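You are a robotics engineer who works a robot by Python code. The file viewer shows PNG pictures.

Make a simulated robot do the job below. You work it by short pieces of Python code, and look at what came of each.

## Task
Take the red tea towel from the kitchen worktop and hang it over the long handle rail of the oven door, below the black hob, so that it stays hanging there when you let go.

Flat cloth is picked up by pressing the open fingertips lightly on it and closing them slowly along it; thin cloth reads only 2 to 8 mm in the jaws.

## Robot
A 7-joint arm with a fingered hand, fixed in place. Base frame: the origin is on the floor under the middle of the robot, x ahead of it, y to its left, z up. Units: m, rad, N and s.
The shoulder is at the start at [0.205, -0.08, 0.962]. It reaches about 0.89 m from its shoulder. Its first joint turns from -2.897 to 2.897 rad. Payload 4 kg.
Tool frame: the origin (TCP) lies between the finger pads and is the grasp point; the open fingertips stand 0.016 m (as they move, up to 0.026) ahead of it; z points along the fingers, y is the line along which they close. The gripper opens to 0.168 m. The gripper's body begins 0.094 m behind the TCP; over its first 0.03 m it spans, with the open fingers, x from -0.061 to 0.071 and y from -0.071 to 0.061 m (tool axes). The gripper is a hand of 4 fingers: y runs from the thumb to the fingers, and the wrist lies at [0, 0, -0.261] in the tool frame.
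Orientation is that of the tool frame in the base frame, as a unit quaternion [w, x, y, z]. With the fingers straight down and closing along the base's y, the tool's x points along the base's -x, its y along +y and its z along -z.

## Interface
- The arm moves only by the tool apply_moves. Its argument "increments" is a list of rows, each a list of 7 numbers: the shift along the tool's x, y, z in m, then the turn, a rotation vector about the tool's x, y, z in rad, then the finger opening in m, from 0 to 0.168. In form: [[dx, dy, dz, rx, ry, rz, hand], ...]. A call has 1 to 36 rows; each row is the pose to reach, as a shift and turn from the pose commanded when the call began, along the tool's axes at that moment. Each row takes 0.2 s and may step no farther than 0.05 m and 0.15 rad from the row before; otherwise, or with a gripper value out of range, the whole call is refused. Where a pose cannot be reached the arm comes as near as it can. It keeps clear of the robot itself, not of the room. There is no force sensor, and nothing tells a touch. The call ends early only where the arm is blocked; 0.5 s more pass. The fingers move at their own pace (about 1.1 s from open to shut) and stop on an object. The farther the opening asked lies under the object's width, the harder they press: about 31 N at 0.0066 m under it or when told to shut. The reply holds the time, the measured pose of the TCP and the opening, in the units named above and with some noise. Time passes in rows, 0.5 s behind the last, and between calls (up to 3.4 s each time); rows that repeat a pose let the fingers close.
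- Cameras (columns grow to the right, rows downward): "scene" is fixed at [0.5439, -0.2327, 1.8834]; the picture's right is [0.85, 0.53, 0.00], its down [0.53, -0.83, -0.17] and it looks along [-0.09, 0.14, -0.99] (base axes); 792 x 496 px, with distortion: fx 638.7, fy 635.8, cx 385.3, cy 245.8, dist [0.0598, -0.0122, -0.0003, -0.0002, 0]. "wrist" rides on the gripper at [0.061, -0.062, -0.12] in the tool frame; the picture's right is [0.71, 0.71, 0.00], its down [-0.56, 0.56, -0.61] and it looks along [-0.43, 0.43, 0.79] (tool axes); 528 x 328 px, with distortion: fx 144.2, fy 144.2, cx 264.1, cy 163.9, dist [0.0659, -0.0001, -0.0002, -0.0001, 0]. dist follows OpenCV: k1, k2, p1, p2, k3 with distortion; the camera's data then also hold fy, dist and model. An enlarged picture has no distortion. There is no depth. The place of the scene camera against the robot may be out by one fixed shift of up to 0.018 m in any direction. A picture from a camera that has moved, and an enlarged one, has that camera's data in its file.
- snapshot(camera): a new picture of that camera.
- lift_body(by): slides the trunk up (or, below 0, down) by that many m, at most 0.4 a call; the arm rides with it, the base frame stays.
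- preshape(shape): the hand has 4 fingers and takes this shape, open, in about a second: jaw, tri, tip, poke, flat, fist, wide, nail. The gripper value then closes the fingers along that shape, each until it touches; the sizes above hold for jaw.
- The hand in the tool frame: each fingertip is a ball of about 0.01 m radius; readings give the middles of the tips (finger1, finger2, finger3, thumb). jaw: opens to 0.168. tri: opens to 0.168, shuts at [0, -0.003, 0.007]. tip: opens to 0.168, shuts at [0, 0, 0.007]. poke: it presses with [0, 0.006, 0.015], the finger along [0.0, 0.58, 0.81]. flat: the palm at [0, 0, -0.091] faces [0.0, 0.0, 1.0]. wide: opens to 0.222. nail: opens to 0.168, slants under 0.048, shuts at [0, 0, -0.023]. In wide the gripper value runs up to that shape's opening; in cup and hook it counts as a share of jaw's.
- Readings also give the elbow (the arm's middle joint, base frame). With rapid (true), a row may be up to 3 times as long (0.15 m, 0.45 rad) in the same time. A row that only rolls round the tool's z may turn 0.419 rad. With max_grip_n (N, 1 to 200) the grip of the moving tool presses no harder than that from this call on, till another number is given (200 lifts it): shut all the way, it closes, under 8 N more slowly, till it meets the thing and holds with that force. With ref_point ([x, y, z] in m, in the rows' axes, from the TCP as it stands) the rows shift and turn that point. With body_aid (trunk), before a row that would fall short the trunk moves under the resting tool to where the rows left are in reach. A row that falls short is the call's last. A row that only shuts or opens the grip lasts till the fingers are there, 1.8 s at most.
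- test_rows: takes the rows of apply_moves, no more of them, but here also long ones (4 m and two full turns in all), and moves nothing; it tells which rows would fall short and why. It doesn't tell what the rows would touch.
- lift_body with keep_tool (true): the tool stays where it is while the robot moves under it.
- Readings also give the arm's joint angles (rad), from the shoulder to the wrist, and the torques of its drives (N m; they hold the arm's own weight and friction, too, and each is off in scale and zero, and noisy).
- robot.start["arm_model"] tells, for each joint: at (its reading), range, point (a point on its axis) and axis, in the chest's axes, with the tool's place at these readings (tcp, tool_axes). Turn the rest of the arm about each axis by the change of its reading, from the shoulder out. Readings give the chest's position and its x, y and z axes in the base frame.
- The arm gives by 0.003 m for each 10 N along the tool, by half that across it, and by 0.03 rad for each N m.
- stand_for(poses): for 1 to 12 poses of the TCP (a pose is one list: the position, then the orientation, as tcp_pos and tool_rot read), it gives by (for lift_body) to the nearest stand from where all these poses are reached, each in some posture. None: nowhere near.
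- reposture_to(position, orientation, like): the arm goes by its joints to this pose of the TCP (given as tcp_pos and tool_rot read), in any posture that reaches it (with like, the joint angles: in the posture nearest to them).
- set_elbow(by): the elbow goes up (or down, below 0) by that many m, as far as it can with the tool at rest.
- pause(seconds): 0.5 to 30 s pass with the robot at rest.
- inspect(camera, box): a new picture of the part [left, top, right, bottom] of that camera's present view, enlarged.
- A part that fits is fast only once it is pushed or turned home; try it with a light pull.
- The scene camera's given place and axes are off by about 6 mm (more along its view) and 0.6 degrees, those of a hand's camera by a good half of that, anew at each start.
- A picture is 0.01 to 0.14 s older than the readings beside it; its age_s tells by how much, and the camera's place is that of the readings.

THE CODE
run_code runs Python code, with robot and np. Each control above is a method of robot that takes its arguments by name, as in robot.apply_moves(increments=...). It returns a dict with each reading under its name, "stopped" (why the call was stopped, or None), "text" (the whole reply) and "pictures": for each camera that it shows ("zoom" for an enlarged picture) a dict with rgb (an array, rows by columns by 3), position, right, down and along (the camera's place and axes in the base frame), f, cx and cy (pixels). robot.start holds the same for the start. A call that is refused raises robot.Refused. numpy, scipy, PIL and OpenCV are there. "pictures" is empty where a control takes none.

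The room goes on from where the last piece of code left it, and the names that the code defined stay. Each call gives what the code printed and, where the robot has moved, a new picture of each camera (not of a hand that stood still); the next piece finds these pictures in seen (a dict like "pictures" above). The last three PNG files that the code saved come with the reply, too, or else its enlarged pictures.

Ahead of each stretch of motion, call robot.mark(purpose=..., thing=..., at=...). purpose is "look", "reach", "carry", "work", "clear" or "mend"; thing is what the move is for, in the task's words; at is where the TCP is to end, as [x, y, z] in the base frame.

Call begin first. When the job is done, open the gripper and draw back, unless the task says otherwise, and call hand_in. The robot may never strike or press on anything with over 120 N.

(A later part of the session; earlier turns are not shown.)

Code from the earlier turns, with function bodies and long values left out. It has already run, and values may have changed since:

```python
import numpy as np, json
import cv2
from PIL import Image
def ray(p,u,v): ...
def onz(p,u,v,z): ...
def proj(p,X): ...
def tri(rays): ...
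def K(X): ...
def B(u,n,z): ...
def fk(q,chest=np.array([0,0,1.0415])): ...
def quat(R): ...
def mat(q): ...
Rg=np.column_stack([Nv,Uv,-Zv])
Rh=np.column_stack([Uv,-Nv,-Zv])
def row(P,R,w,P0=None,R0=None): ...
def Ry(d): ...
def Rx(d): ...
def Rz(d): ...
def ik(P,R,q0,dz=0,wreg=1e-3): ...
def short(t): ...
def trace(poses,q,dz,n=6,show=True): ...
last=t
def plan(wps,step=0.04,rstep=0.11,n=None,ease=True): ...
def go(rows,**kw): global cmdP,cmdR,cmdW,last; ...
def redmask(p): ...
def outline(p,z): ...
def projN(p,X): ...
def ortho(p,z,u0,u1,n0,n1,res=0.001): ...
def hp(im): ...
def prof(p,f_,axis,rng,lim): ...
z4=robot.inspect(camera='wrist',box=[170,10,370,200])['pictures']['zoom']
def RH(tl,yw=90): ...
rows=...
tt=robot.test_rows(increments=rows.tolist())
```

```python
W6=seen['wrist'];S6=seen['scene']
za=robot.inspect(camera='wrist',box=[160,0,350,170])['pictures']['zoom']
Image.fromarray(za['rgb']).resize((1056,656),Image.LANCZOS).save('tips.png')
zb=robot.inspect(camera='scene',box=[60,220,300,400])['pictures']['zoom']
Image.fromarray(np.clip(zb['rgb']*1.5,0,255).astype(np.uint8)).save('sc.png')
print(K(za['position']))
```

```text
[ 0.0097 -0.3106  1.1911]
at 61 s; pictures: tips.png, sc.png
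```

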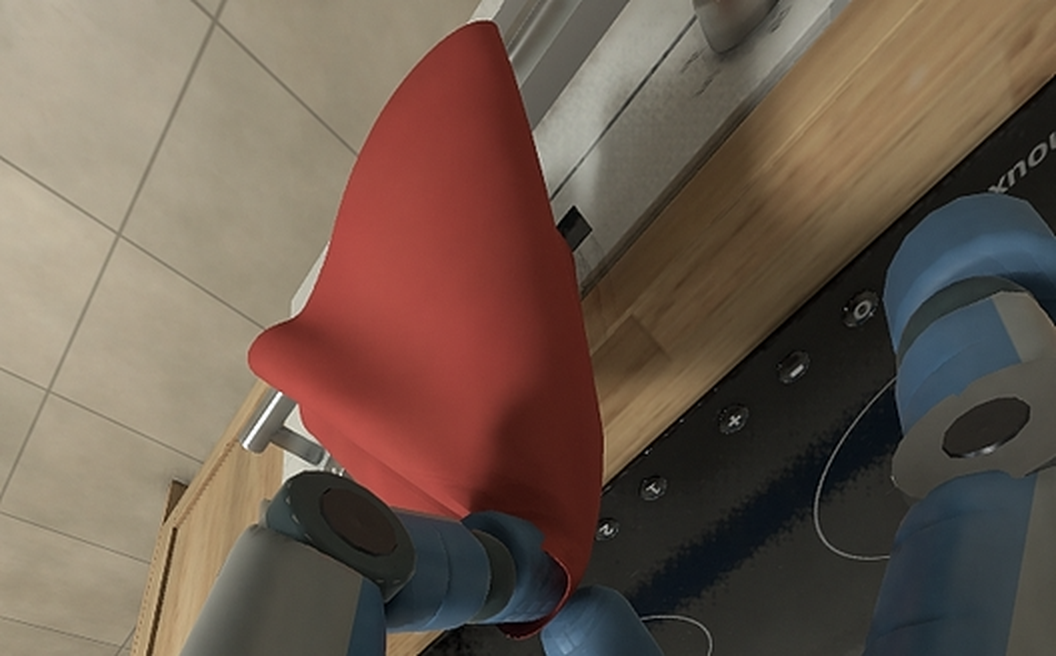

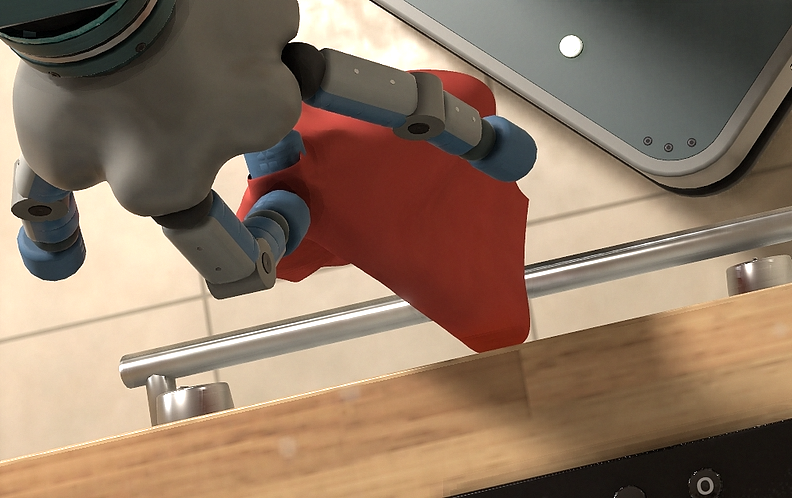

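```python
T=np.array(last['tcp_pos'])
def sph(p,u,v,d,C=None):
    C=T if C is None else C
    o,r_=ray(p,u,v);b_=(C-o)@r_;h=d*d-np.linalg.norm(C-o)**2+b_*b_
    return K(o+r_*(b_+np.sqrt(h))) if h>0 else None
for nm,uv in dict(inner=(505,348),innerR=(528,335),innerL=(478,352),corner=(528,200),outer=(490,85),left=(290,280)).items():
    print(nm,[sph(zb,*uv,d) for d in (.15,.2,.28,.31)])
X,e=tri([ray(zb,490,85),ray(za,485/2,22/2)]);print('outer fold',K(X),e,np.linalg.norm(X-T))
X,e=tri([ray(zb,121,372),ray(za,250/2,447/2)]);print('rail left end',K(X),e)
X,e=tri([ray(zb,760,262),ray(za,712/2,15/2)]);print('knob',K(X),e)
for uv in ((563,235),(575,265),(600,420),(250,355),(330,240)):
    print(uv,[sph(za,uv[0]/2,uv[1]/2,d) for d in (.1,.15,.2,.28)])
# oven front: where do the rail's posts end
for uv in ((325,460),):
    o,d=ray(za,uv[0]/2,uv[1]/2);print(K(o+d*(0.72-o[2])/d[2]))
```

```text
inner [array([ 0.001 , -0.4845,  0.9815]), array([-0.0148, -0.4799,  0.9164]), array([-0.0363, -0.4735,  0.8276]), array([-0.044 , -0.4712,  0.796 ])]
innerR [array([ 0.0146, -0.481 ,  0.9861]), array([-0.001 , -0.4759,  0.9181]), array([-0.0217, -0.469 ,  0.8277]), array([-0.029 , -0.4666,  0.7958])]
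innerL [array([-0.0143, -0.483 ,  0.9749]), array([-0.0301, -0.4785,  0.9135]), array([-0.0525, -0.4722,  0.8269]), array([-0.0605, -0.47  ,  0.7958])]
corner [array([ 0.0231, -0.4115,  0.9691]), array([ 0.0102, -0.4025,  0.9091]), array([-0.0083, -0.3896,  0.8233]), array([-0.0149, -0.3849,  0.7924])]
outer [array([ 0.0167, -0.3498,  0.9789]), array([ 0.0036, -0.3369,  0.9206]), array([-0.0153, -0.3184,  0.8365]), array([-0.0221, -0.3117,  0.8061])]
left [array([-0.1066, -0.4241,  0.961 ]), array([-0.1235, -0.4177,  0.9133]), array([-0.1503, -0.4074,  0.8376]), array([-0.1604, -0.4036,  0.8093])]
outer fold [ 0.0165 -0.3506  0.9809] [np.float64(0.0008092155602916947), np.float64(0.0008092155602916902)] 0.14792099319152563
rail left end [-0.3114 -0.4259  0.7096] [np.float64(0.0017520837425784189), np.float64(0.0017520837425784943)]
knob [ 0.1105 -0.4597  0.7985] [np.float64(0.009100620933698459), np.float64(0.009100620933698447)]
(563, 235) [array([-0.0008, -0.3852,  1.0159]), array([-0.0044, -0.4103,  0.9569]), array([-0.0075, -0.4321,  0.9057]), array([-0.0121, -0.4652,  0.8281])]
(575, 265) [array([-0.0039, -0.3948,  1.0122]), array([-0.0081, -0.4211,  0.9563]), array([-0.0118, -0.4445,  0.9067]), array([-0.0176, -0.4801,  0.831 ])]
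(600, 420) [array([-0.0327, -0.4421,  1.0072]), array([-0.0425, -0.4727,  0.9644]), array([-0.0521, -0.5022,  0.9231]), array([-0.0671, -0.5488,  0.858 ])]
(250, 355) [array([-0.0718, -0.3377,  1.0312]), array([-0.1021, -0.3478,  0.9718]), array([-0.1275, -0.3563,  0.9219]), array([-0.1658, -0.369 ,  0.847 ])]
(330, 240) [array([-0.0379, -0.3397,  1.0274]), array([-0.0573, -0.3516,  0.9605]), array([-0.0731, -0.3613,  0.9062]), array([-0.0967, -0.3757,  0.825 ])]
[-0.2792 -0.4769  0.72  ]
at 61 s; pictures: none, as the robot has not moved
```

```python
robot.mark(purpose='carry',thing='red tea towel',at=[float(x) for x in B(-.05,-.525,1.07)])
rows=plan([(B(-.05,-.47,1.095),RH(20),0),(B(-.05,-.525,1.07),RH(20),0)],step=.018)
tt=robot.test_rows(increments=rows.tolist());print(len(rows),short(tt))
if 'every row' in tt['text']: t=go(rows)
def look(wb=[160,0,350,170],sb=[60,240,300,420]):
    global za,zb
    za=robot.inspect(camera='wrist',box=wb)['pictures']['zoom']
    Image.fromarray(za['rgb']).resize((1056,656),Image.LANCZOS).save('tips.png')
    zb=robot.inspect(camera='scene',box=sb)['pictures']['zoom']
    Image.fromarray(np.clip(zb['rgb']*1.4,0,255).astype(np.uint8)).save('sc.png')
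look()
```

```text
9 every row is in reach
time: 63.6
tcp_pos: [0.3357, -0.4069, 1.0703]
tool_rot: [0.161, 0.911, 0.375, 0.065]
width: 0.0234
shape: tip
fingertips: [[0.0983, -0.0002, 0.0045], [-0.0002, 0.0056, -0.0012], [-0.0979, -0.0008, 0.0056], [-0.0005, -0.011, 0.0005]]
joint angles: [1.415, -0.654, -0.23, 2.094, 0.017, 0.929, 0.014]
joint torques: [0.36, 0.13, -5.99, -8.21, 0.07, -0.57, -0.05]
elbow: [0.0673, -0.148, 1.3623]
joints allow a turn about the tool's z of: [3.142, -2.967]
trunk travel left (down, up): [-0.586, 0.004]
chest position: [0.0002, 0.0005, 1.0995]
chest axes: [[1.0, 0.0, 0.0002], [0.0, 1.0, -0.0001], [-0.0002, 0.0001, 1.0]]
cmd [-0.05  -0.525  1.07 ] meas [-0.0503 -0.5251  1.0703] rot err [ 0.0002 -0.0038  0.0037]
at 64 s; pictures: scene, wrist, tips.png, sc.png
```

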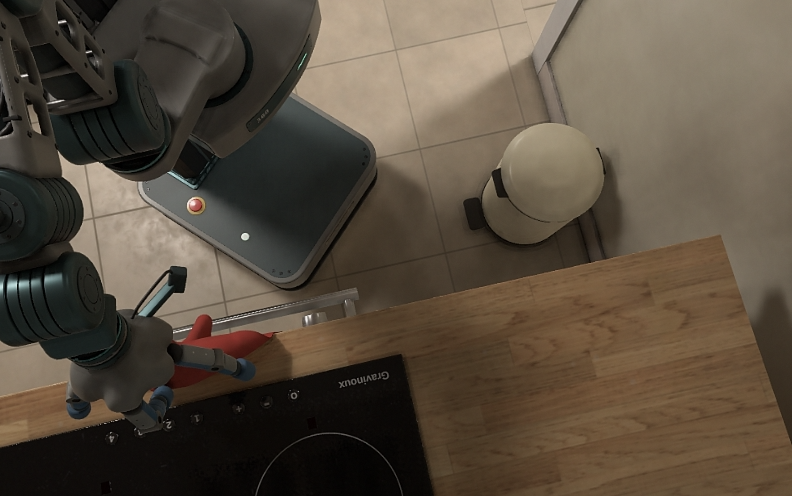

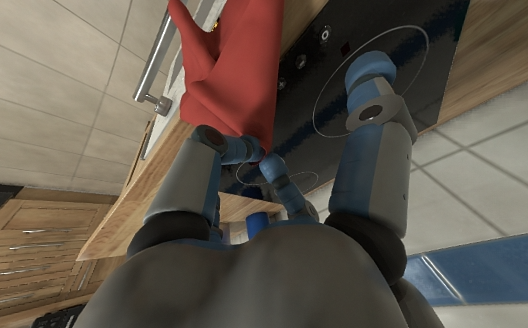

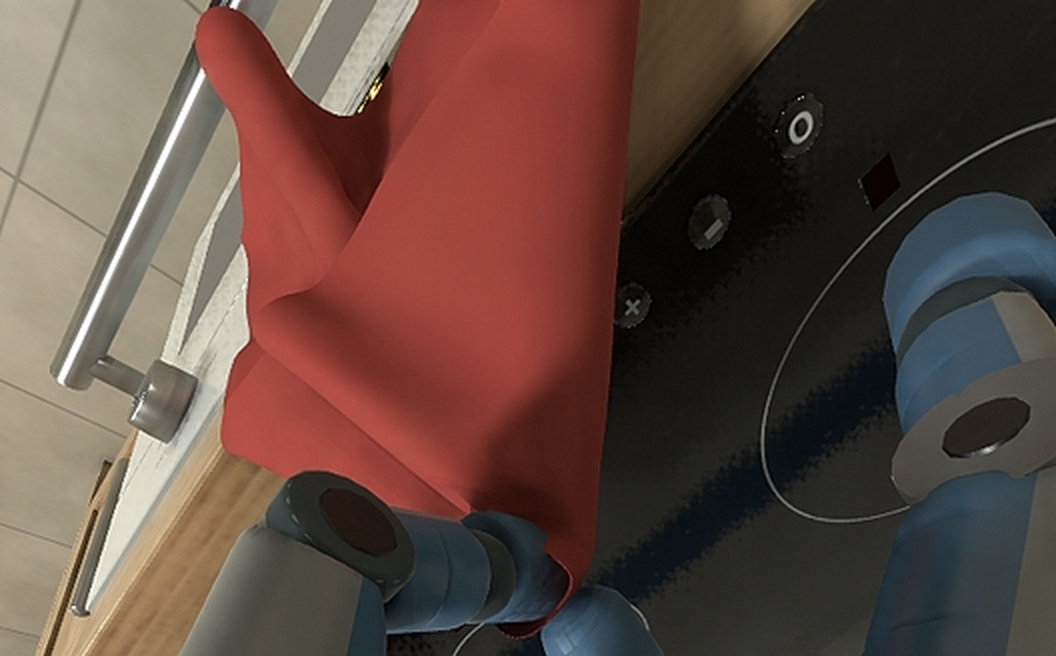

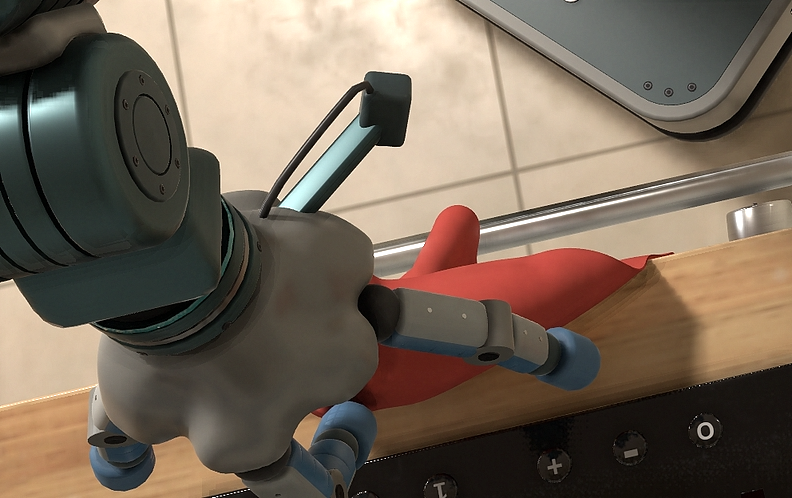

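```python
T=np.array(last['tcp_pos'])
X,e=tri([ray(zb,460,208),ray(za,212/2,12/2)]);print('fold',K(X),e,np.linalg.norm(X-T))
print('right',[sph(zb,672,254,d) for d in (.2,.25,.3)])
print('right fold',[sph(zb,580,250,d) for d in (.14,.16,.2)])
for uv in ((225,440),(262,320),(245,250),(345,117)):
    print(uv,[sph(za,uv[0]/2,uv[1]/2,d) for d in (.15,.2,.28,.31)])
o,d=ray(za,165/2,400/2);print('knob at U=-.218',K(o+d*(-.218-K(o)[0])/K(d)[0]))
o,d=ray(za,68/2,378/2);print('rail end at N=-.426',K(o+d*(-.426-K(o)[1])/K(d)[1]), K(o+d*(-.309-K(o)[0])/K(d)[0]))
```

```text
fold [-0.0476 -0.4198  0.8461] [np.float64(0.0015174228278145305), np.float64(0.0015174228278144746)] 0.247680511711968
right [array([ 0.0784, -0.4798,  0.9241]), array([ 0.0684, -0.4749,  0.8561]), array([ 0.0596, -0.4706,  0.7965])]
right fold [array([ 0.0414, -0.4716,  0.9791]), array([ 0.0351, -0.4688,  0.9473]), array([ 0.0248, -0.4644,  0.8952])]
(225, 440) [array([-0.1291, -0.4691,  0.9556]), array([-0.16  , -0.4784,  0.9097]), array([-0.2068, -0.4925,  0.8404]), array([-0.224 , -0.4977,  0.815 ])]
(262, 320) [array([-0.0899, -0.4624,  0.9399]), array([-0.1131, -0.4705,  0.8884]), array([-0.1479, -0.4828,  0.8113]), array([-0.1606, -0.4872,  0.783 ])]
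(245, 250) [array([-0.0725, -0.4491,  0.9429]), array([-0.0932, -0.4545,  0.8881]), array([-0.1236, -0.4626,  0.8074]), array([-0.1347, -0.4655,  0.778 ])]
(345, 117) [array([-0.0254, -0.4541,  0.9406]), array([-0.0348, -0.4613,  0.8814]), array([-0.0485, -0.4717,  0.7954]), array([-0.0535, -0.4755,  0.7643])]
knob at U=-.218 [-0.218  -0.4635  0.8152]
rail end at N=-.426 [-0.0882 -0.426   1.022 ] [-0.309  -0.4232  0.7076]
at 64 s; pictures: none, as the robot has not moved
```

```python
robot.mark(purpose='carry',thing='red tea towel',at=[float(x) for x in B(-.05,-.487,1.0)])
rows=plan([(B(-.05,-.498,1.045),RH(20),0),(B(-.05,-.487,1.0),RH(20),0)],step=.014)
tt=robot.test_rows(increments=rows.tolist());print(len(rows),short(tt))
if 'every row' in tt['text']: t=go(rows)
look(wb=[130,0,330,170])
```

```text
8 every row is in reach
time: 66.2
tcp_pos: [0.3086, -0.3796, 0.9997]
tool_rot: [0.161, 0.911, 0.375, 0.065]
width: 0.0234
shape: tip
fingertips: [[0.0983, -0.0002, 0.0045], [-0.0002, 0.0056, -0.0012], [-0.0979, -0.0008, 0.0056], [-0.0005, -0.011, 0.0005]]
joint angles: [1.45, -0.719, -0.284, 2.405, 0.026, 0.672, 0.04]
joint torques: [-0.25, 0.04, -5.6, -8.01, 0.17, -0.55, -0.02]
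elbow: [0.0523, -0.1407, 1.3637]
joints allow a turn about the tool's z of: [3.142, -3.142]
trunk travel left (down, up): [-0.586, 0.004]
chest position: [0.0008, -0.0003, 1.1019]
chest axes: [[1.0, 0.0, -0.0001], [0.0, 1.0, 0.0001], [0.0001, -0.0001, 1.0]]
cmd [-0.05  -0.487  1.   ] meas [-0.0502 -0.4866  0.9997] rot err [ 0.0002 -0.0038  0.0037]
at 67 s; pictures: scene, wrist, tips.png, sc.png
```

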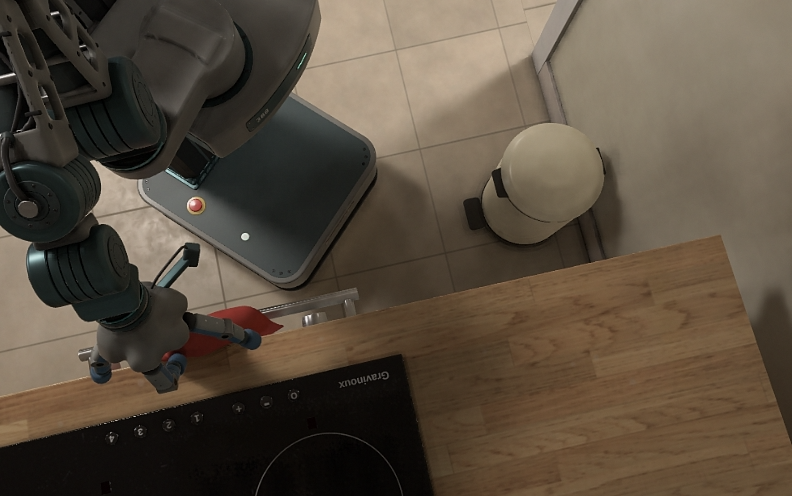

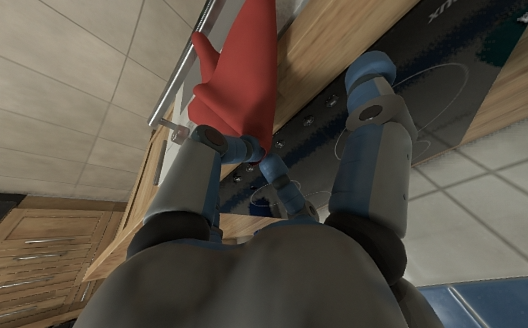

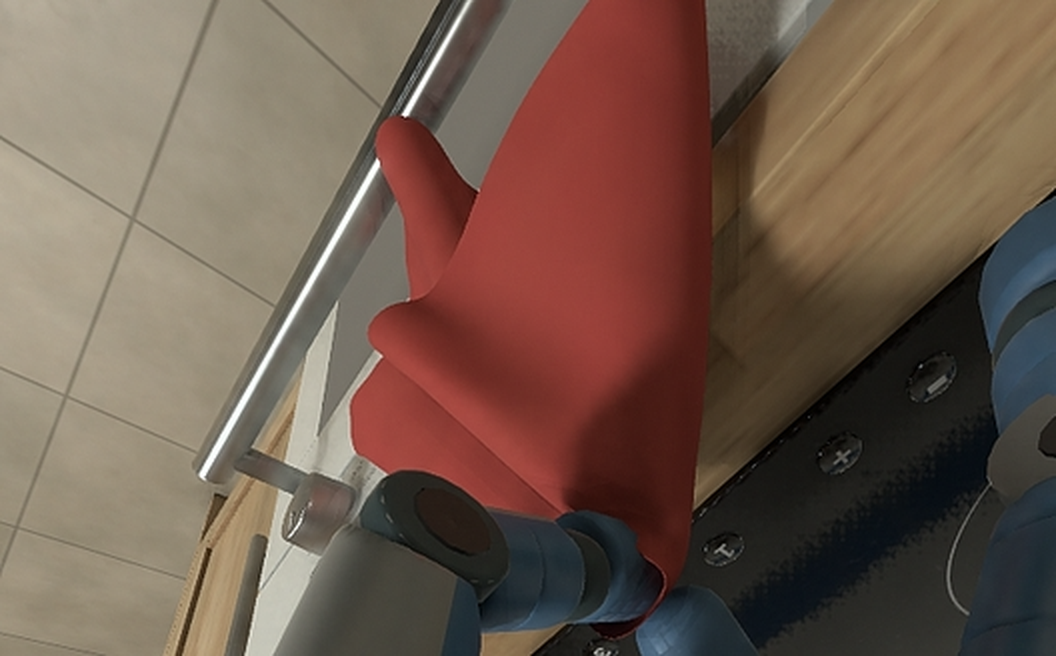

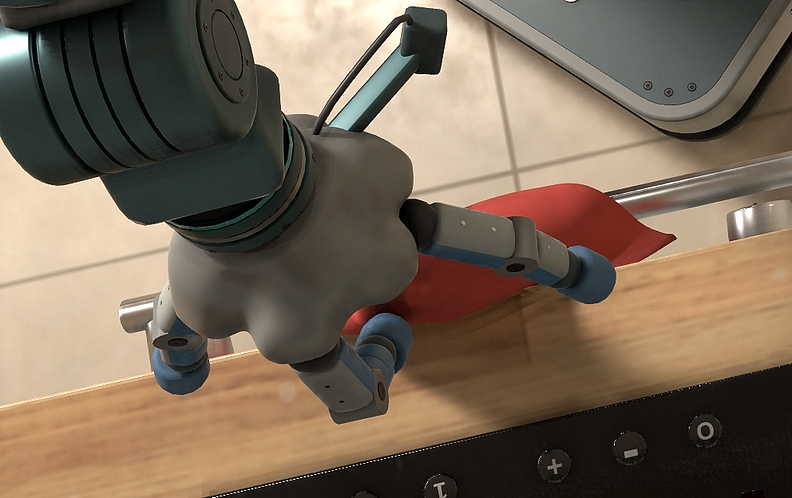

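```python
T=np.array(last['tcp_pos'])
print('cam',K(za['position']))
print('fold tip',[sph(za,395/2,122/2,d) for d in (.24,.25,.26)])
print('right',[sph(zb,676,238,d) for d in (.27,.29,.31)])
print('right fold',[sph(zb,575,184,d) for d in (.14,.15,.16)])
print('left',[sph(za,352/2,420/2,d) for d in (.15,.2,.29)])
print('mid short',[sph(za,372/2,330/2,d) for d in (.12,.15,.17)])
o,d=ray(za,210/2,472/2);print('rail end',K(o+d*(-.309-K(o)[0])/K(d)[0]))
for uv in ((440,0),(510,0),(320,240),(360,262)):
    o,d=ray(za,uv[0]/2,uv[1]/2);print(K(o+d*(.71-o[2])/d[2]))
for tl in (20,30,40):
    rows=[row(B(-.05,-.475,.96),RH(tl),0),row(B(-.05,-.455,.92),RH(tl),0),row(B(-.05,-.44,.88),RH(tl),0),row(B(-.05,-.425,.845),RH(tl),0),row(B(-.05,-.37,.82),RH(tl*.7),0),row(B(-.05,-.325,.75),RH(tl*.5),0),row(B(-.05,-.335,.67),RH(tl*.4),0)]
    print(tl,short(robot.test_rows(increments=rows)))
```

```text
cam [ 0.0117 -0.3881  1.0908]
fold tip [array([-0.0529, -0.4167,  0.7701]), array([-0.055 , -0.4177,  0.7594]), array([-0.0572, -0.4186,  0.7489])]
right [array([ 0.0577, -0.4582,  0.7538]), array([ 0.0544, -0.4564,  0.7309]), array([ 0.0512, -0.4545,  0.7085])]
right fold [array([ 0.0299, -0.4285,  0.9007]), array([ 0.0271, -0.4267,  0.886 ]), array([ 0.0244, -0.425 ,  0.8723])]
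left [array([-0.1192, -0.4376,  0.8759]), array([-0.1476, -0.4483,  0.8293]), array([-0.196 , -0.4666,  0.7498])]
mid short [array([-0.0741, -0.4234,  0.9006]), array([-0.0894, -0.4297,  0.8666]), array([-0.0988, -0.4335,  0.8457])]
rail end [-0.309  -0.4257  0.7071]
[-0.0153 -0.4156  0.71  ]
[ 0.0057 -0.4364  0.71  ]
[-0.1339 -0.4185  0.71  ]
[-0.1309 -0.4376  0.71  ]
20 every row is in reach
30 every row is in reach
40 every row is in reach
at 67 s; pictures: scene, wrist
```

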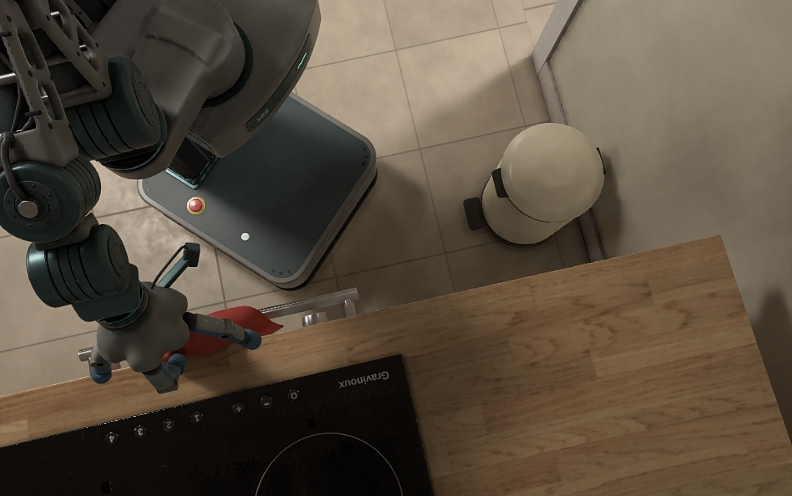

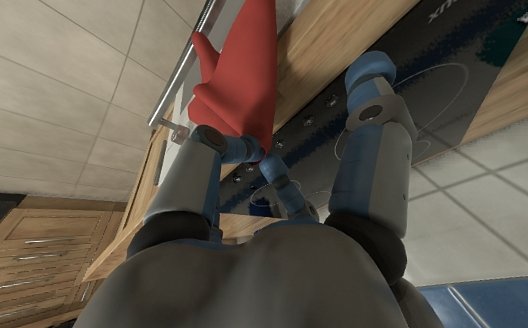

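```python
robot.mark(purpose='carry',thing='red tea towel',at=[float(x) for x in B(.005,-.48,.945)])
rows=plan([(B(-.05,-.486,.968),RH(22),0),(B(-.035,-.484,.955),RH(23),0),(B(.005,-.48,.945),RH(25),0)],step=.012)
tt=robot.test_rows(increments=rows.tolist());print(len(rows),short(tt))
if 'every row' in tt['text']: t=go(rows)
look(wb=[130,0,330,170],sb=[100,240,340,400])
```

```text
10 every row is in reach
time: 69.2
tcp_pos: [0.3423, -0.3368, 0.9451]
tool_rot: [0.199, 0.902, 0.374, 0.083]
width: 0.0234
shape: tip
fingertips: [[0.0983, -0.0002, 0.0045], [-0.0002, 0.0056, -0.0012], [-0.0979, -0.0008, 0.0056], [-0.0005, -0.011, 0.0005]]
joint angles: [1.51, -1.122, -0.154, 2.548, 0.173, 0.339, 0.307]
joint torques: [1.03, 0.53, -5.99, -6.63, 0.41, -0.61, 0.01]
elbow: [0.0662, -0.1641, 1.3653]
joints allow a turn about the tool's z of: [2.618, -3.316]
trunk travel left (down, up): [-0.586, 0.004]
chest position: [0.0011, -0.0001, 1.1019]
chest axes: [[1.0, 0.0, -0.0004], [0.0, 1.0, -0.0001], [0.0004, 0.0001, 1.0]]
cmd [ 0.005 -0.48   0.945] meas [ 0.0039 -0.4802  0.9451] rot err [ 0.0017  0.0012 -0.0005]
at 70 s; pictures: scene, wrist, tips.png, sc.png
```

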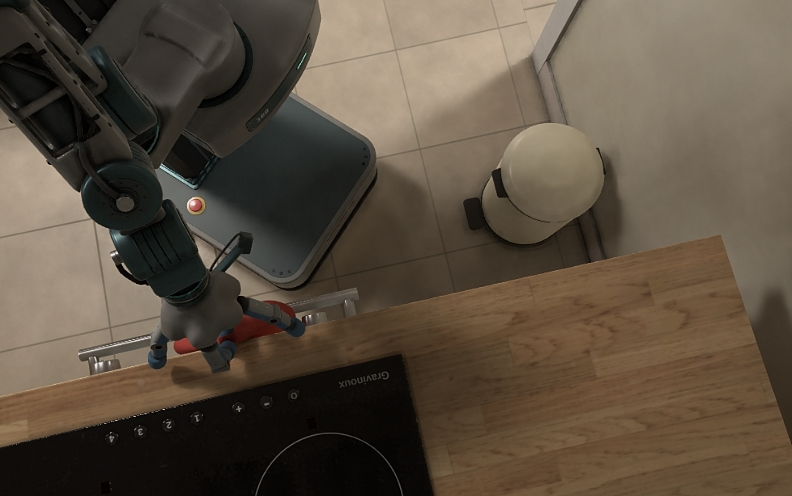

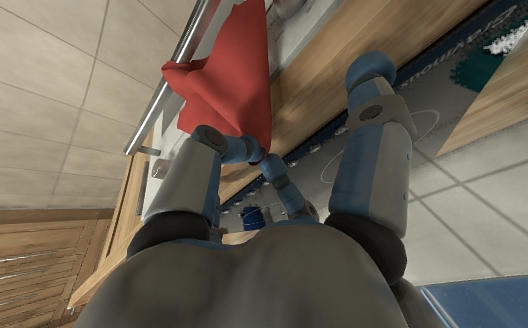

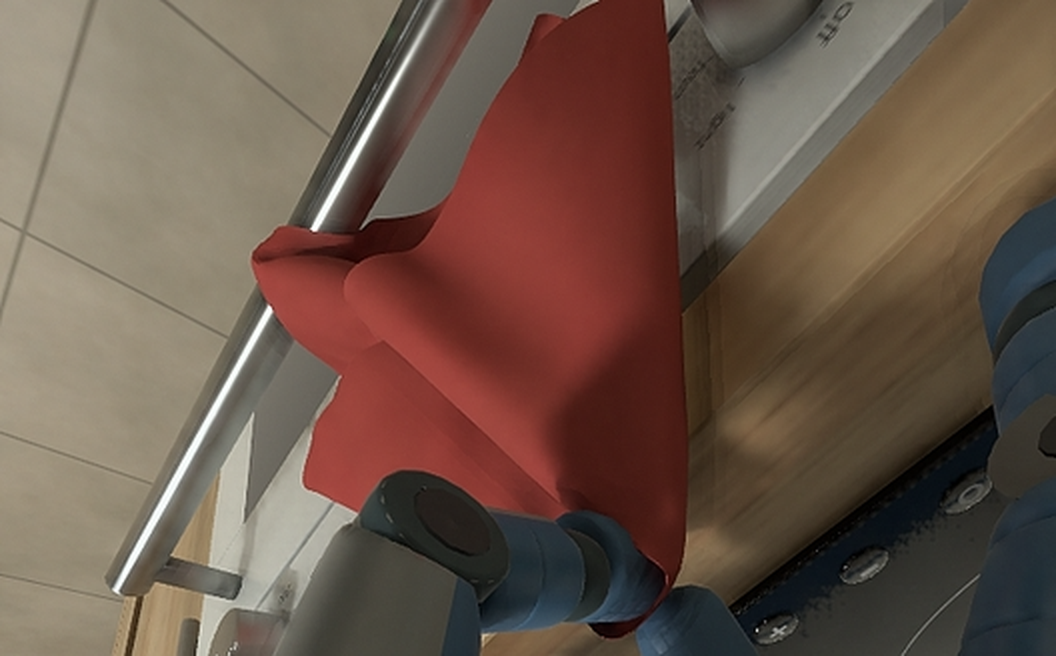

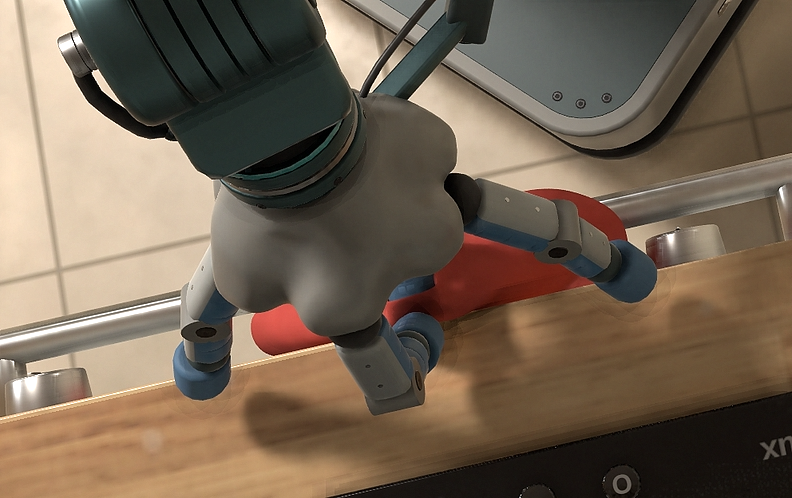

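```python
T=np.array(last['tcp_pos'])
print('cam',K(za['position']))
for uv in ((255,258),(280,228),(310,230),(360,228),(270,305),(335,372),(430,210),(540,16)):
    print(uv,[K(onz(za,uv[0]/2,uv[1]/2,z)) for z in (.70,.72,.735)],np.linalg.norm(onz(za,uv[0]/2,uv[1]/2,.72)-T).round(3))
zc=robot.inspect(camera='wrist',box=[140,35,228,110])['pictures']['zoom']
Image.fromarray(np.clip(zc['rgb']*1.5,0,255).astype(np.uint8)).resize((1056,656),Image.LANCZOS).save('tips.png')
Image.fromarray(np.clip(ortho(za,.72,-.25,.2,-.55,-.33,res=.0005)*1.4,0,255).astype(np.uint8)).save('o.png')
```

```text
cam [ 0.0644 -0.3734  1.029 ]
(255, 258) [array([-0.0851, -0.4108,  0.7   ]), array([-0.076 , -0.4086,  0.72  ]), array([-0.0692, -0.4069,  0.735 ])] 0.249
(280, 228) [array([-0.0668, -0.4138,  0.7   ]), array([-0.0588, -0.4114,  0.72  ]), array([-0.0528, -0.4095,  0.735 ])] 0.244
(310, 230) [array([-0.0597, -0.4232,  0.7   ]), array([-0.0522, -0.4201,  0.72  ]), array([-0.0465, -0.4179,  0.735 ])] 0.24
(360, 228) [array([-0.0456, -0.4384,  0.7   ]), array([-0.0389, -0.4344,  0.72  ]), array([-0.0339, -0.4315,  0.735 ])] 0.234
(270, 305) [array([-0.1015, -0.4232,  0.7   ]), array([-0.0914, -0.4201,  0.72  ]), array([-0.0839, -0.4179,  0.735 ])] 0.252
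(335, 372) [array([-0.1165, -0.4598,  0.7   ]), array([-0.1055, -0.4546,  0.72  ]), array([-0.0972, -0.4506,  0.735 ])] 0.252
(430, 210) [array([-0.0195, -0.4575,  0.7   ]), array([-0.0144, -0.4524,  0.72  ]), array([-0.0105, -0.4485,  0.735 ])] 0.228
(540, 16) [array([ 0.0654, -0.4543,  0.7   ]), array([ 0.0653, -0.4494,  0.72  ]), array([ 0.0653, -0.4457,  0.735 ])] 0.235
at 70 s; pictures: tips.png, o.png
```

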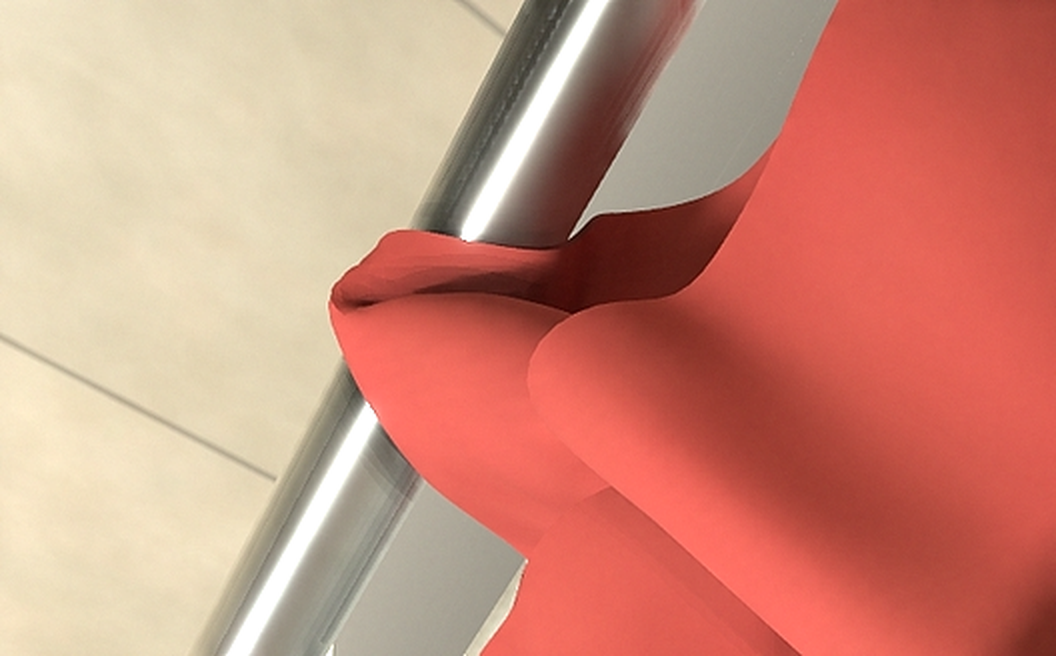

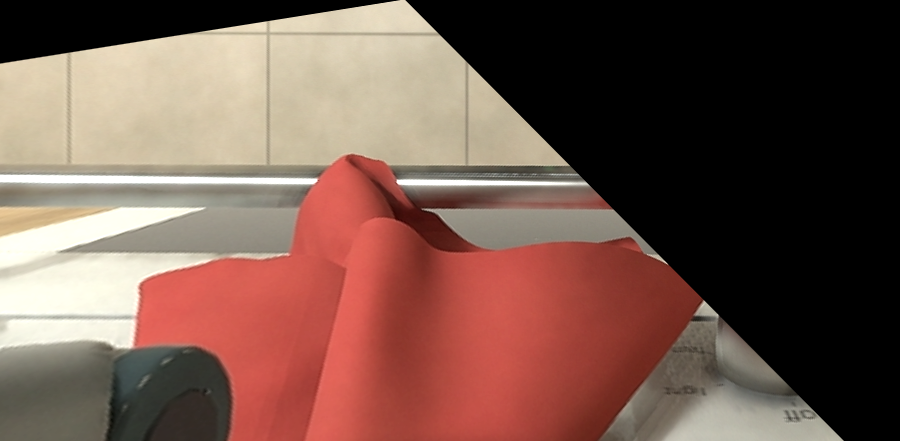

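```python
Rn=mat(last['tool_rot']);Wn=seen['wrist']
def tool_on_x(p,u,v,x):
    o,d=ray(p,u,v);o=Rn.T@(o-T);d=Rn.T@d;return o+d*(x-o[0])/d[0]
print('thumb knuckle',tool_on_x(Wn,208,136,.014),tool_on_x(Wn,194,128,.014))
print('f2 knuckle',tool_on_x(Wn,312,211,.014),tool_on_x(Wn,318,220,.014))
print('f2 knuckle scene',tool_on_x(zb,412,385,.014),tool_on_x(zb,423,404,.014),tool_on_x(zb,372,414,-.014))
# outline of the oven-side finger in tool (y,z), generous
fing=np.array([[.016,.004],[.012,.009],[.03,-.005],[.05,-.018],[.072,-.034],[.076,-.05],[.07,-.075],[.065,-.10],[.062,-.15]])
fing=np.vstack([np.linspace(fing[i],fing[i+1],8) for i in range(len(fing)-1)])
def clear(n,z,tl):
    R=RH(tl);P=np.array([K(B(0,n,z)+R@np.array([0,y,zz])) for y,zz in fing])
    dn=np.maximum(P[:,1]+.479,0);dz=np.maximum(P[:,2]-.91,0)
    dr=np.hypot(P[:,1]+.426,P[:,2]-.708)-.01
    return np.hypot(dn,dz).min().round(3),dr.min().round(3)
for n,z,tl in ((-.48,.945,25),(-.465,.93,28),(-.452,.91,30),(-.443,.885,32),(-.432,.86,33),(-.425,.84,33),(-.41,.83,30),(-.37,.81,22),(-.33,.75,12),(-.335,.67,8)):
    print(n,z,tl,clear(n,z,tl))
```

```text
thumb knuckle [ 0.014  -0.0574 -0.0506] [ 0.014  -0.0646 -0.0521]
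f2 knuckle [ 0.014   0.0406 -0.0494] [ 0.014   0.0464 -0.0548]
f2 knuckle scene [ 0.014   0.0705 -0.0741] [ 0.014   0.0725 -0.059 ] [-0.014   0.0612 -0.038 ]
-0.48 0.945 25 (np.float64(0.032), np.float64(0.234))
-0.465 0.93 28 (np.float64(0.018), np.float64(0.216))
-0.452 0.91 30 (np.float64(0.011), np.float64(0.194))
-0.443 0.885 32 (np.float64(0.01), np.float64(0.169))
-0.432 0.86 33 (np.float64(0.011), np.float64(0.142))
-0.425 0.84 33 (np.float64(0.012), np.float64(0.122))
-0.41 0.83 30 (np.float64(0.024), np.float64(0.11))
-0.37 0.81 22 (np.float64(0.055), np.float64(0.097))
-0.33 0.75 12 (np.float64(0.085), np.float64(0.075))
-0.335 0.67 8 (np.float64(0.076), np.float64(0.015))
at 70 s; pictures: none, as the robot has not moved
```

```python
robot.mark(purpose='carry',thing='red tea towel',at=[float(x) for x in B(.005,-.439,.885)])
rows=plan([(B(.008,-.462,.934),RH(28),0),(B(.008,-.448,.912),RH(30),0),(B(.005,-.439,.885),RH(32),0)],step=.012)
tt=robot.test_rows(increments=rows.tolist());print(len(rows),short(tt))
if 'every row' in tt['text']: t=go(rows)
look(wb=[110,0,330,170],sb=[100,240,340,400])
Image.fromarray(np.clip(ortho(seen['wrist'],.72,-.25,.2,-.55,-.33,res=.0005)*1.4,0,255).astype(np.uint8)).save('o.png')
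```

```text
9 every row is in reach
time: 72.2
tcp_pos: [0.3133, -0.3066, 0.8856]
tool_rot: [0.254, 0.888, 0.368, 0.104]
width: 0.0234
shape: tip
fingertips: [[0.0983, -0.0002, 0.0045], [-0.0002, 0.0056, -0.0012], [-0.0979, -0.0008, 0.0056], [-0.0005, -0.011, 0.0005]]
joint angles: [1.932, -1.799, 0.171, 2.58, 0.33, -0.063, 0.599]
joint torques: [0.68, -0.3, -8.8, -4.8, 0.73, -0.69, -0.05]
elbow: [0.0822, -0.165, 1.354]
joints allow a turn about the tool's z of: [2.443, -3.491]
trunk travel left (down, up): [-0.586, 0.004]
chest position: [0.0006, -0.0002, 1.1019]
chest axes: [[1.0, 0.0, 0.0001], [0.0, 1.0, 0.0], [-0.0001, 0.0, 1.0]]
cmd [ 0.005 -0.439  0.885] meas [ 0.0047 -0.4383  0.8856] rot err [ 0.0022 -0.0021 -0.0009]
at 73 s; pictures: scene, wrist, tips.png, sc.png, o.png
```

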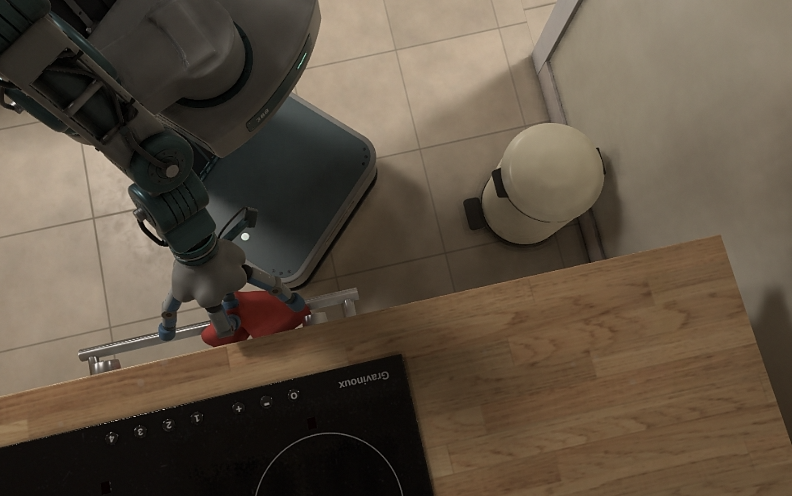

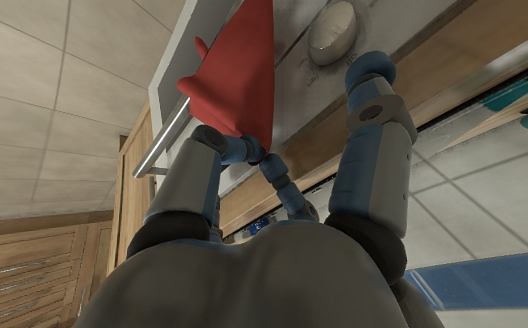

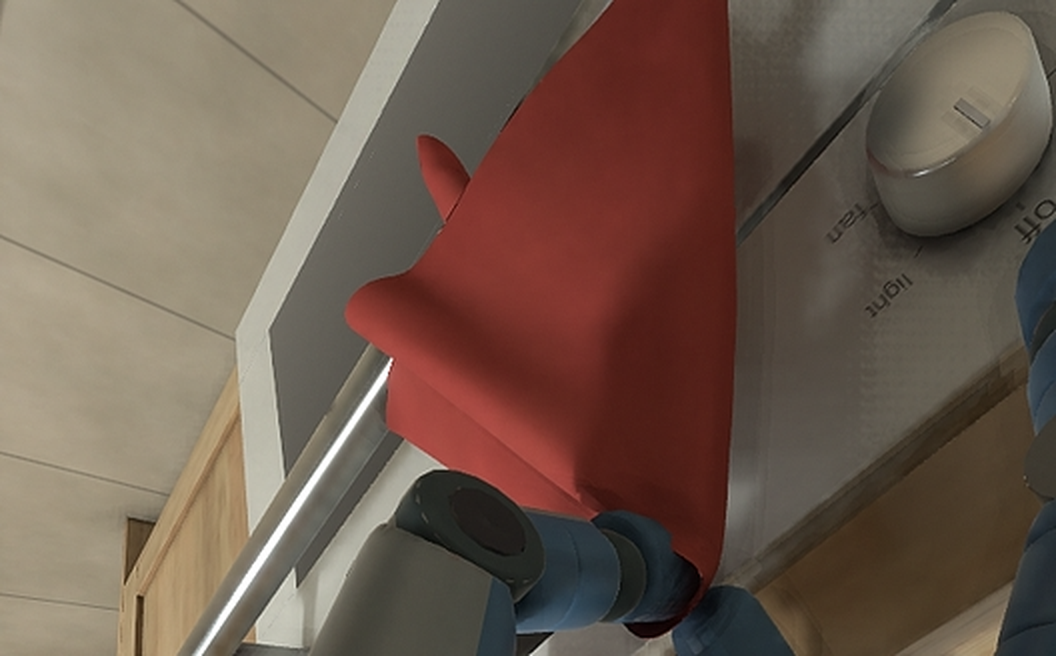

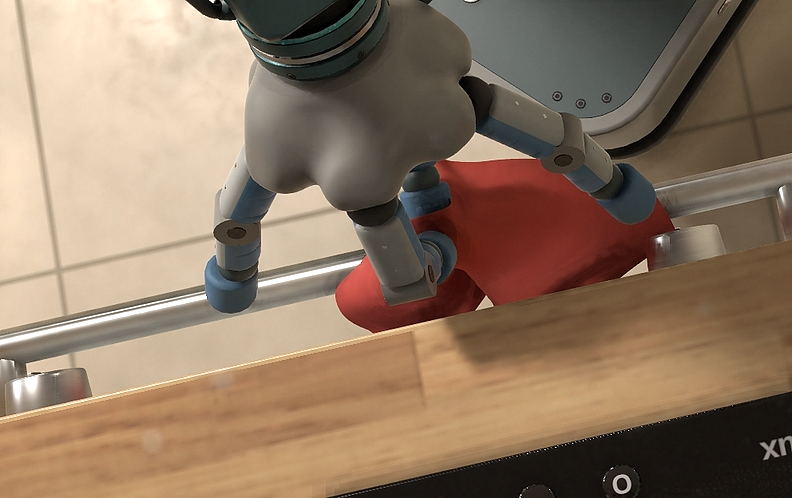

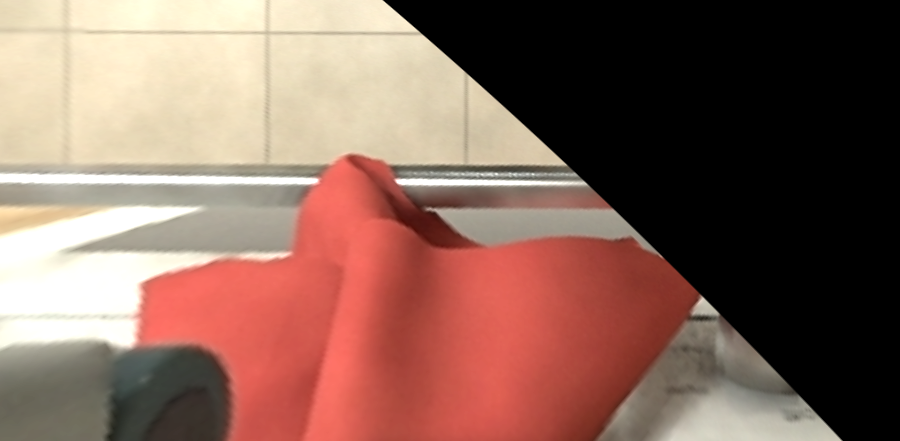

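```python
T=np.array(last['tcp_pos'])
print('cam',K(za['position']))
print('tip',[sph(za,422/2,138/2,d) for d in (.24,.25,.26)])
print('mid short',[sph(za,350/2,315/2,d) for d in (.12,.15,.17)])
print('left short',[sph(za,388/2,425/2,d) for d in (.12,.15,.17)])
print('left short scene',[sph(zb,338,300,d) for d in (.14,.15,.16)])
print('right scene',[sph(zb,672,222,d) for d in (.15,.2,.25)])
zc=robot.inspect(camera='wrist',box=[165,15,253,100])['pictures']['zoom']
im=np.clip(zc['rgb']*1.8,0,255).astype(np.uint8);im=cv2.resize(im,(1056,656),interpolation=cv2.INTER_CUBIC)
Image.fromarray(im).save('tips.png')
for u in (-.08,-.04,0,.04): print(u,2*proj(zc,B(u,-.416,.708)),2*proj(zc,B(u,-.436,.712)))
```

```text
cam [ 0.0663 -0.3227  0.9542]
tip [array([-0.0056, -0.416 ,  0.6469]), array([-0.008 , -0.4191,  0.6367]), array([-0.0103, -0.4221,  0.6265])]
mid short [array([-0.0198, -0.3793,  0.784 ]), array([-0.0372, -0.3908,  0.7497]), array([-0.0476, -0.3976,  0.7291])]
left short [array([-0.0473, -0.4026,  0.7835]), array([-0.066 , -0.4159,  0.7553]), array([-0.0778, -0.4241,  0.7376])]
left short scene [array([-0.0784, -0.4468,  0.7733]), array([-0.0812, -0.4458,  0.7629]), array([-0.084 , -0.4449,  0.7526])]
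right scene [array([ 0.1112, -0.4459,  0.7802]), array([ 0.1045, -0.4396,  0.7122]), array([ 0.0987, -0.4341,  0.654 ])]
-0.08 [291.0979 648.1429] [390.1383 705.1859]
-0.04 [388.5003 491.0902] [489.0898 561.2792]
0 [502.0586 307.9873] [603.4374 394.9819]
0.04 [636.1561  91.7668] [737.0774 200.6275]
at 73 s; pictures: tips.png
```

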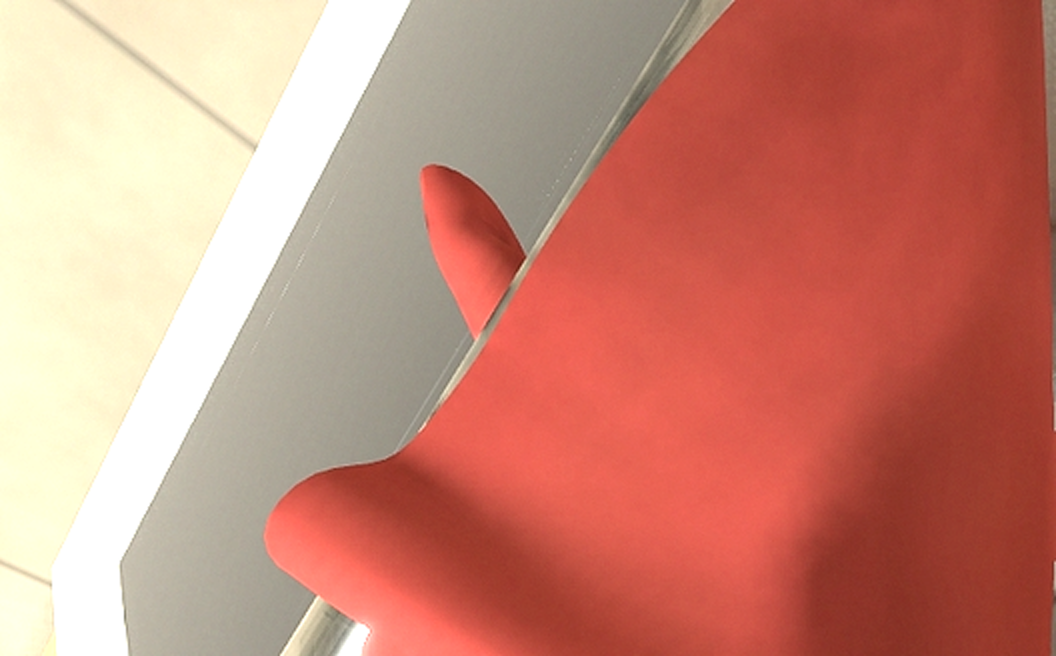

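```python
def inv(phi,L0=.113,r=.011):
    a_=np.radians(phi);L=L0-r*a_
    return -.426-r*np.cos(a_)+L*np.sin(a_), .708+r*np.sin(a_)+L*np.cos(a_)
for tend in (10,20,28):
    wps=[(B(-.003,-.430,.86),RH(33),0),(B(-.011,-.420,.835),RH(33),0)]
    for phi in (17,35,60,90,120):
        n_,z_=inv(phi);tl=32+(tend-32)*min(1,(phi-17)/80)
        wps.append((B(-.015,n_,z_),RH(tl),0))
    print([(K(w[0])[1:].round(3).tolist()) for w in wps])
    print([clear(K(w[0])[1],w[0][2],np.degrees(np.arccos(-w[1][2,2]))) for w in wps])
    rows=plan(wps,step=.016)
    rows=rows.tolist()+[row(B(-.015,-.315,.675),RH(tend),.07),row(B(-.015,-.30,.76),RH(tend),.07),row(B(0.02,-.31,.95),RH(tend),.07)]
    print(tend,len(rows),short(robot.test_rows(increments=rows)))
```

```text
[[-0.43, 0.86], [-0.42, 0.835], [-0.404, 0.816], [-0.374, 0.801], [-0.344, 0.768], [-0.33, 0.719], [-0.343, 0.673]]
[(np.float64(0.013), np.float64(0.142)), (np.float64(0.017), np.float64(0.116)), (np.float64(0.032), np.float64(0.097)), (np.float64(0.056), np.float64(0.088)), (np.float64(0.08), np.float64(0.078)), (np.float64(0.085), np.float64(0.054)), (np.float64(0.07), np.float64(0.011))]
10 22 would fall short: row 21, 22 (row 21: the arm would meet the robot's body; short by 0.033 m and 0.0 rad; another posture of the arm reaches the last pose; with body_aid the robot looks for a place from which the rows are in reach)
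[[-0.43, 0.86], [-0.42, 0.835], [-0.404, 0.816], [-0.374, 0.801], [-0.344, 0.768], [-0.33, 0.719], [-0.343, 0.673]]
[(np.float64(0.013), np.float64(0.142)), (np.float64(0.017), np.float64(0.116)), (np.float64(0.032), np.float64(0.097)), (np.float64(0.059), np.float64(0.089)), (np.float64(0.085), np.float64(0.079)), (np.float64(0.094), np.float64(0.062)), (np.float64(0.08), np.float64(0.025))]
20 22 would fall short: row 21, 22 (row 21: the arm would meet the robot's body; short by 0.024 m and 0.0 rad; another posture of the arm reaches the last pose; with body_aid the robot looks for a place from which the rows are in reach)
[[-0.43, 0.86], [-0.42, 0.835], [-0.404, 0.816], [-0.374, 0.801], [-0.344, 0.768], [-0.33, 0.719], [-0.343, 0.673]]
[(np.float64(0.013), np.float64(0.142)), (np.float64(0.017), np.float64(0.116)), (np.float64(0.032), np.float64(0.097)), (np.float64(0.061), np.float64(0.089)), (np.float64(0.09), np.float64(0.079)), (np.float64(0.102), np.float64(0.067)), (np.float64(0.089), np.float64(0.035))]
28 22 would fall short: row 11, 20, 21, 22 (row 11: the arm would meet the robot's body; short by 0.008 m and 0.0 rad; the last pose is in reach with the trunk moved by -0.15 m; with body_aid the robot looks for a place from which the rows are in reach)
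at 73 s; pictures: scene, wrist
```

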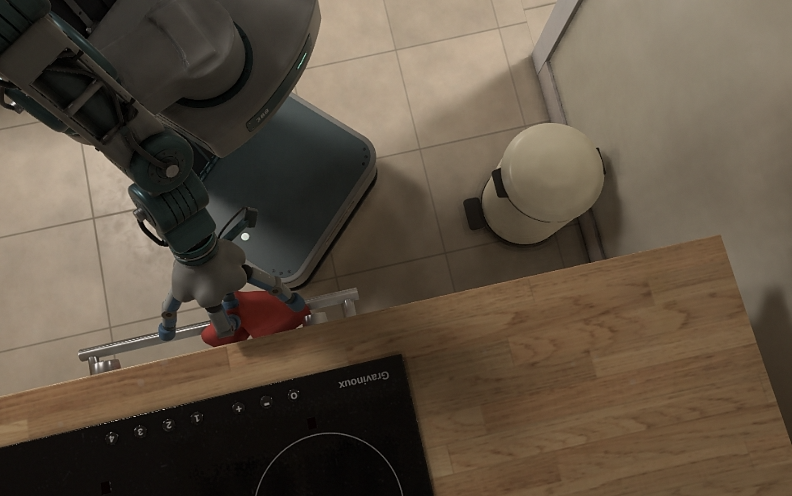

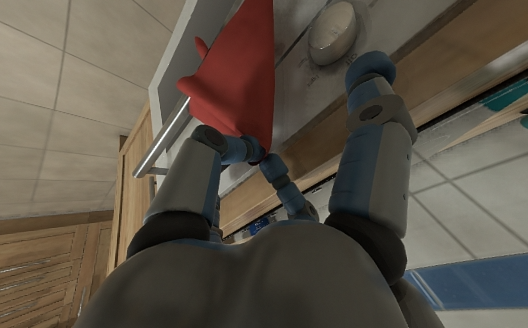

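```python
def drape(tend,U=-.015,phis=(17,35,60,90,115)):
    wps=[(B(-.003,-.430,.86),RH(32),0),(B(-.011,-.420,.835),RH(31),0)]
    for phi in phis:
        n_,z_=inv(phi);tl=29+(tend-29)*min(1,(phi-17)/55)
        wps.append((B(U,n_,z_),RH(tl),0))
    return wps
for tend in (15,18):
  rows0=plan(drape(tend),step=.016).tolist()
  for ret in ([(-.015,-.315,.68,tend),(-.015,-.305,.73,5),(-.015,-.32,.80,0),(-.015,-.36,.92,0)],
              [(-.015,-.315,.68,tend),(-.03,-.305,.73,8),(-.07,-.31,.80,8),(-.12,-.33,.92,8)],
              [(-.015,-.315,.68,tend),(-.015,-.315,.74,10),(-.015,-.34,.80,10),(-.015,-.37,.92,10)]):
    rows=rows0+[row(B(u,n_,z_),RH(tl),.06) for u,n_,z_,tl in ret]
    print(tend,len(rows0),short(robot.test_rows(increments=rows)))
```

```text
15 18 every row is in reach
15 18 every row is in reach
15 18 every row is in reach
18 18 every row is in reach
18 18 every row is in reach
18 18 every row is in reach
at 73 s; pictures: scene, wrist
```

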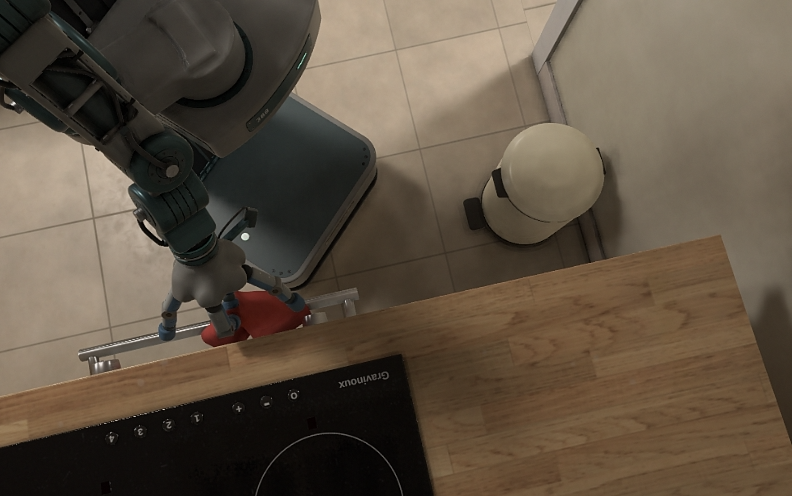

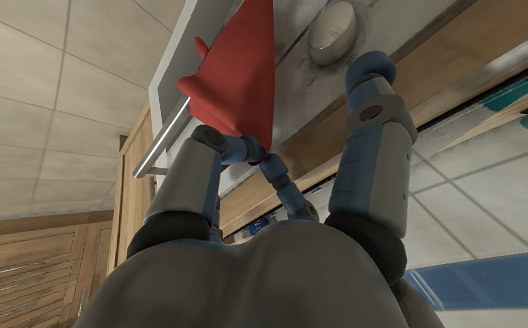

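```python
wps=drape(17)
robot.mark(purpose='carry',thing='red tea towel',at=[float(x) for x in wps[-1][0]])
rows=plan(wps,step=.015)
tt=robot.test_rows(increments=rows.tolist());print(len(rows),short(tt))
if 'every row' in tt['text']: t=go(rows)
look(wb=[110,0,350,190],sb=[100,220,340,380])
```

```text
19 every row is in reach
time: 77.2
tcp_pos: [0.2287, -0.2501, 0.6799]
tool_rot: [0.135, 0.915, 0.377, 0.057]
width: 0.0221
shape: tip
fingertips: [[0.0983, -0.0002, 0.0045], [-0.0002, 0.0056, -0.0012], [-0.0979, -0.0008, 0.0056], [-0.0003, -0.0118, 0.0019]]
joint angles: [2.206, -1.972, 0.939, 2.365, 0.166, -0.408, 0.602]
joint torques: [-0.06, -0.34, -12.21, -0.69, 0.5, -0.41, 0.0]
elbow: [0.19, -0.185, 1.2169]
joints allow a turn about the tool's z of: [0.349, -3.84]
trunk travel left (down, up): [-0.586, 0.004]
chest position: [0.0013, -0.0001, 1.0907]
chest axes: [[1.0, 0.0, -0.0001], [0.0, 1.0, 0.0001], [0.0001, -0.0001, 1.0]]
cmd [-0.015  -0.3389  0.6795] meas [-0.0151 -0.3386  0.6799] rot err [0.0027 0.0014 0.004 ]
at 77 s; pictures: scene, wrist, tips.png, sc.png
```

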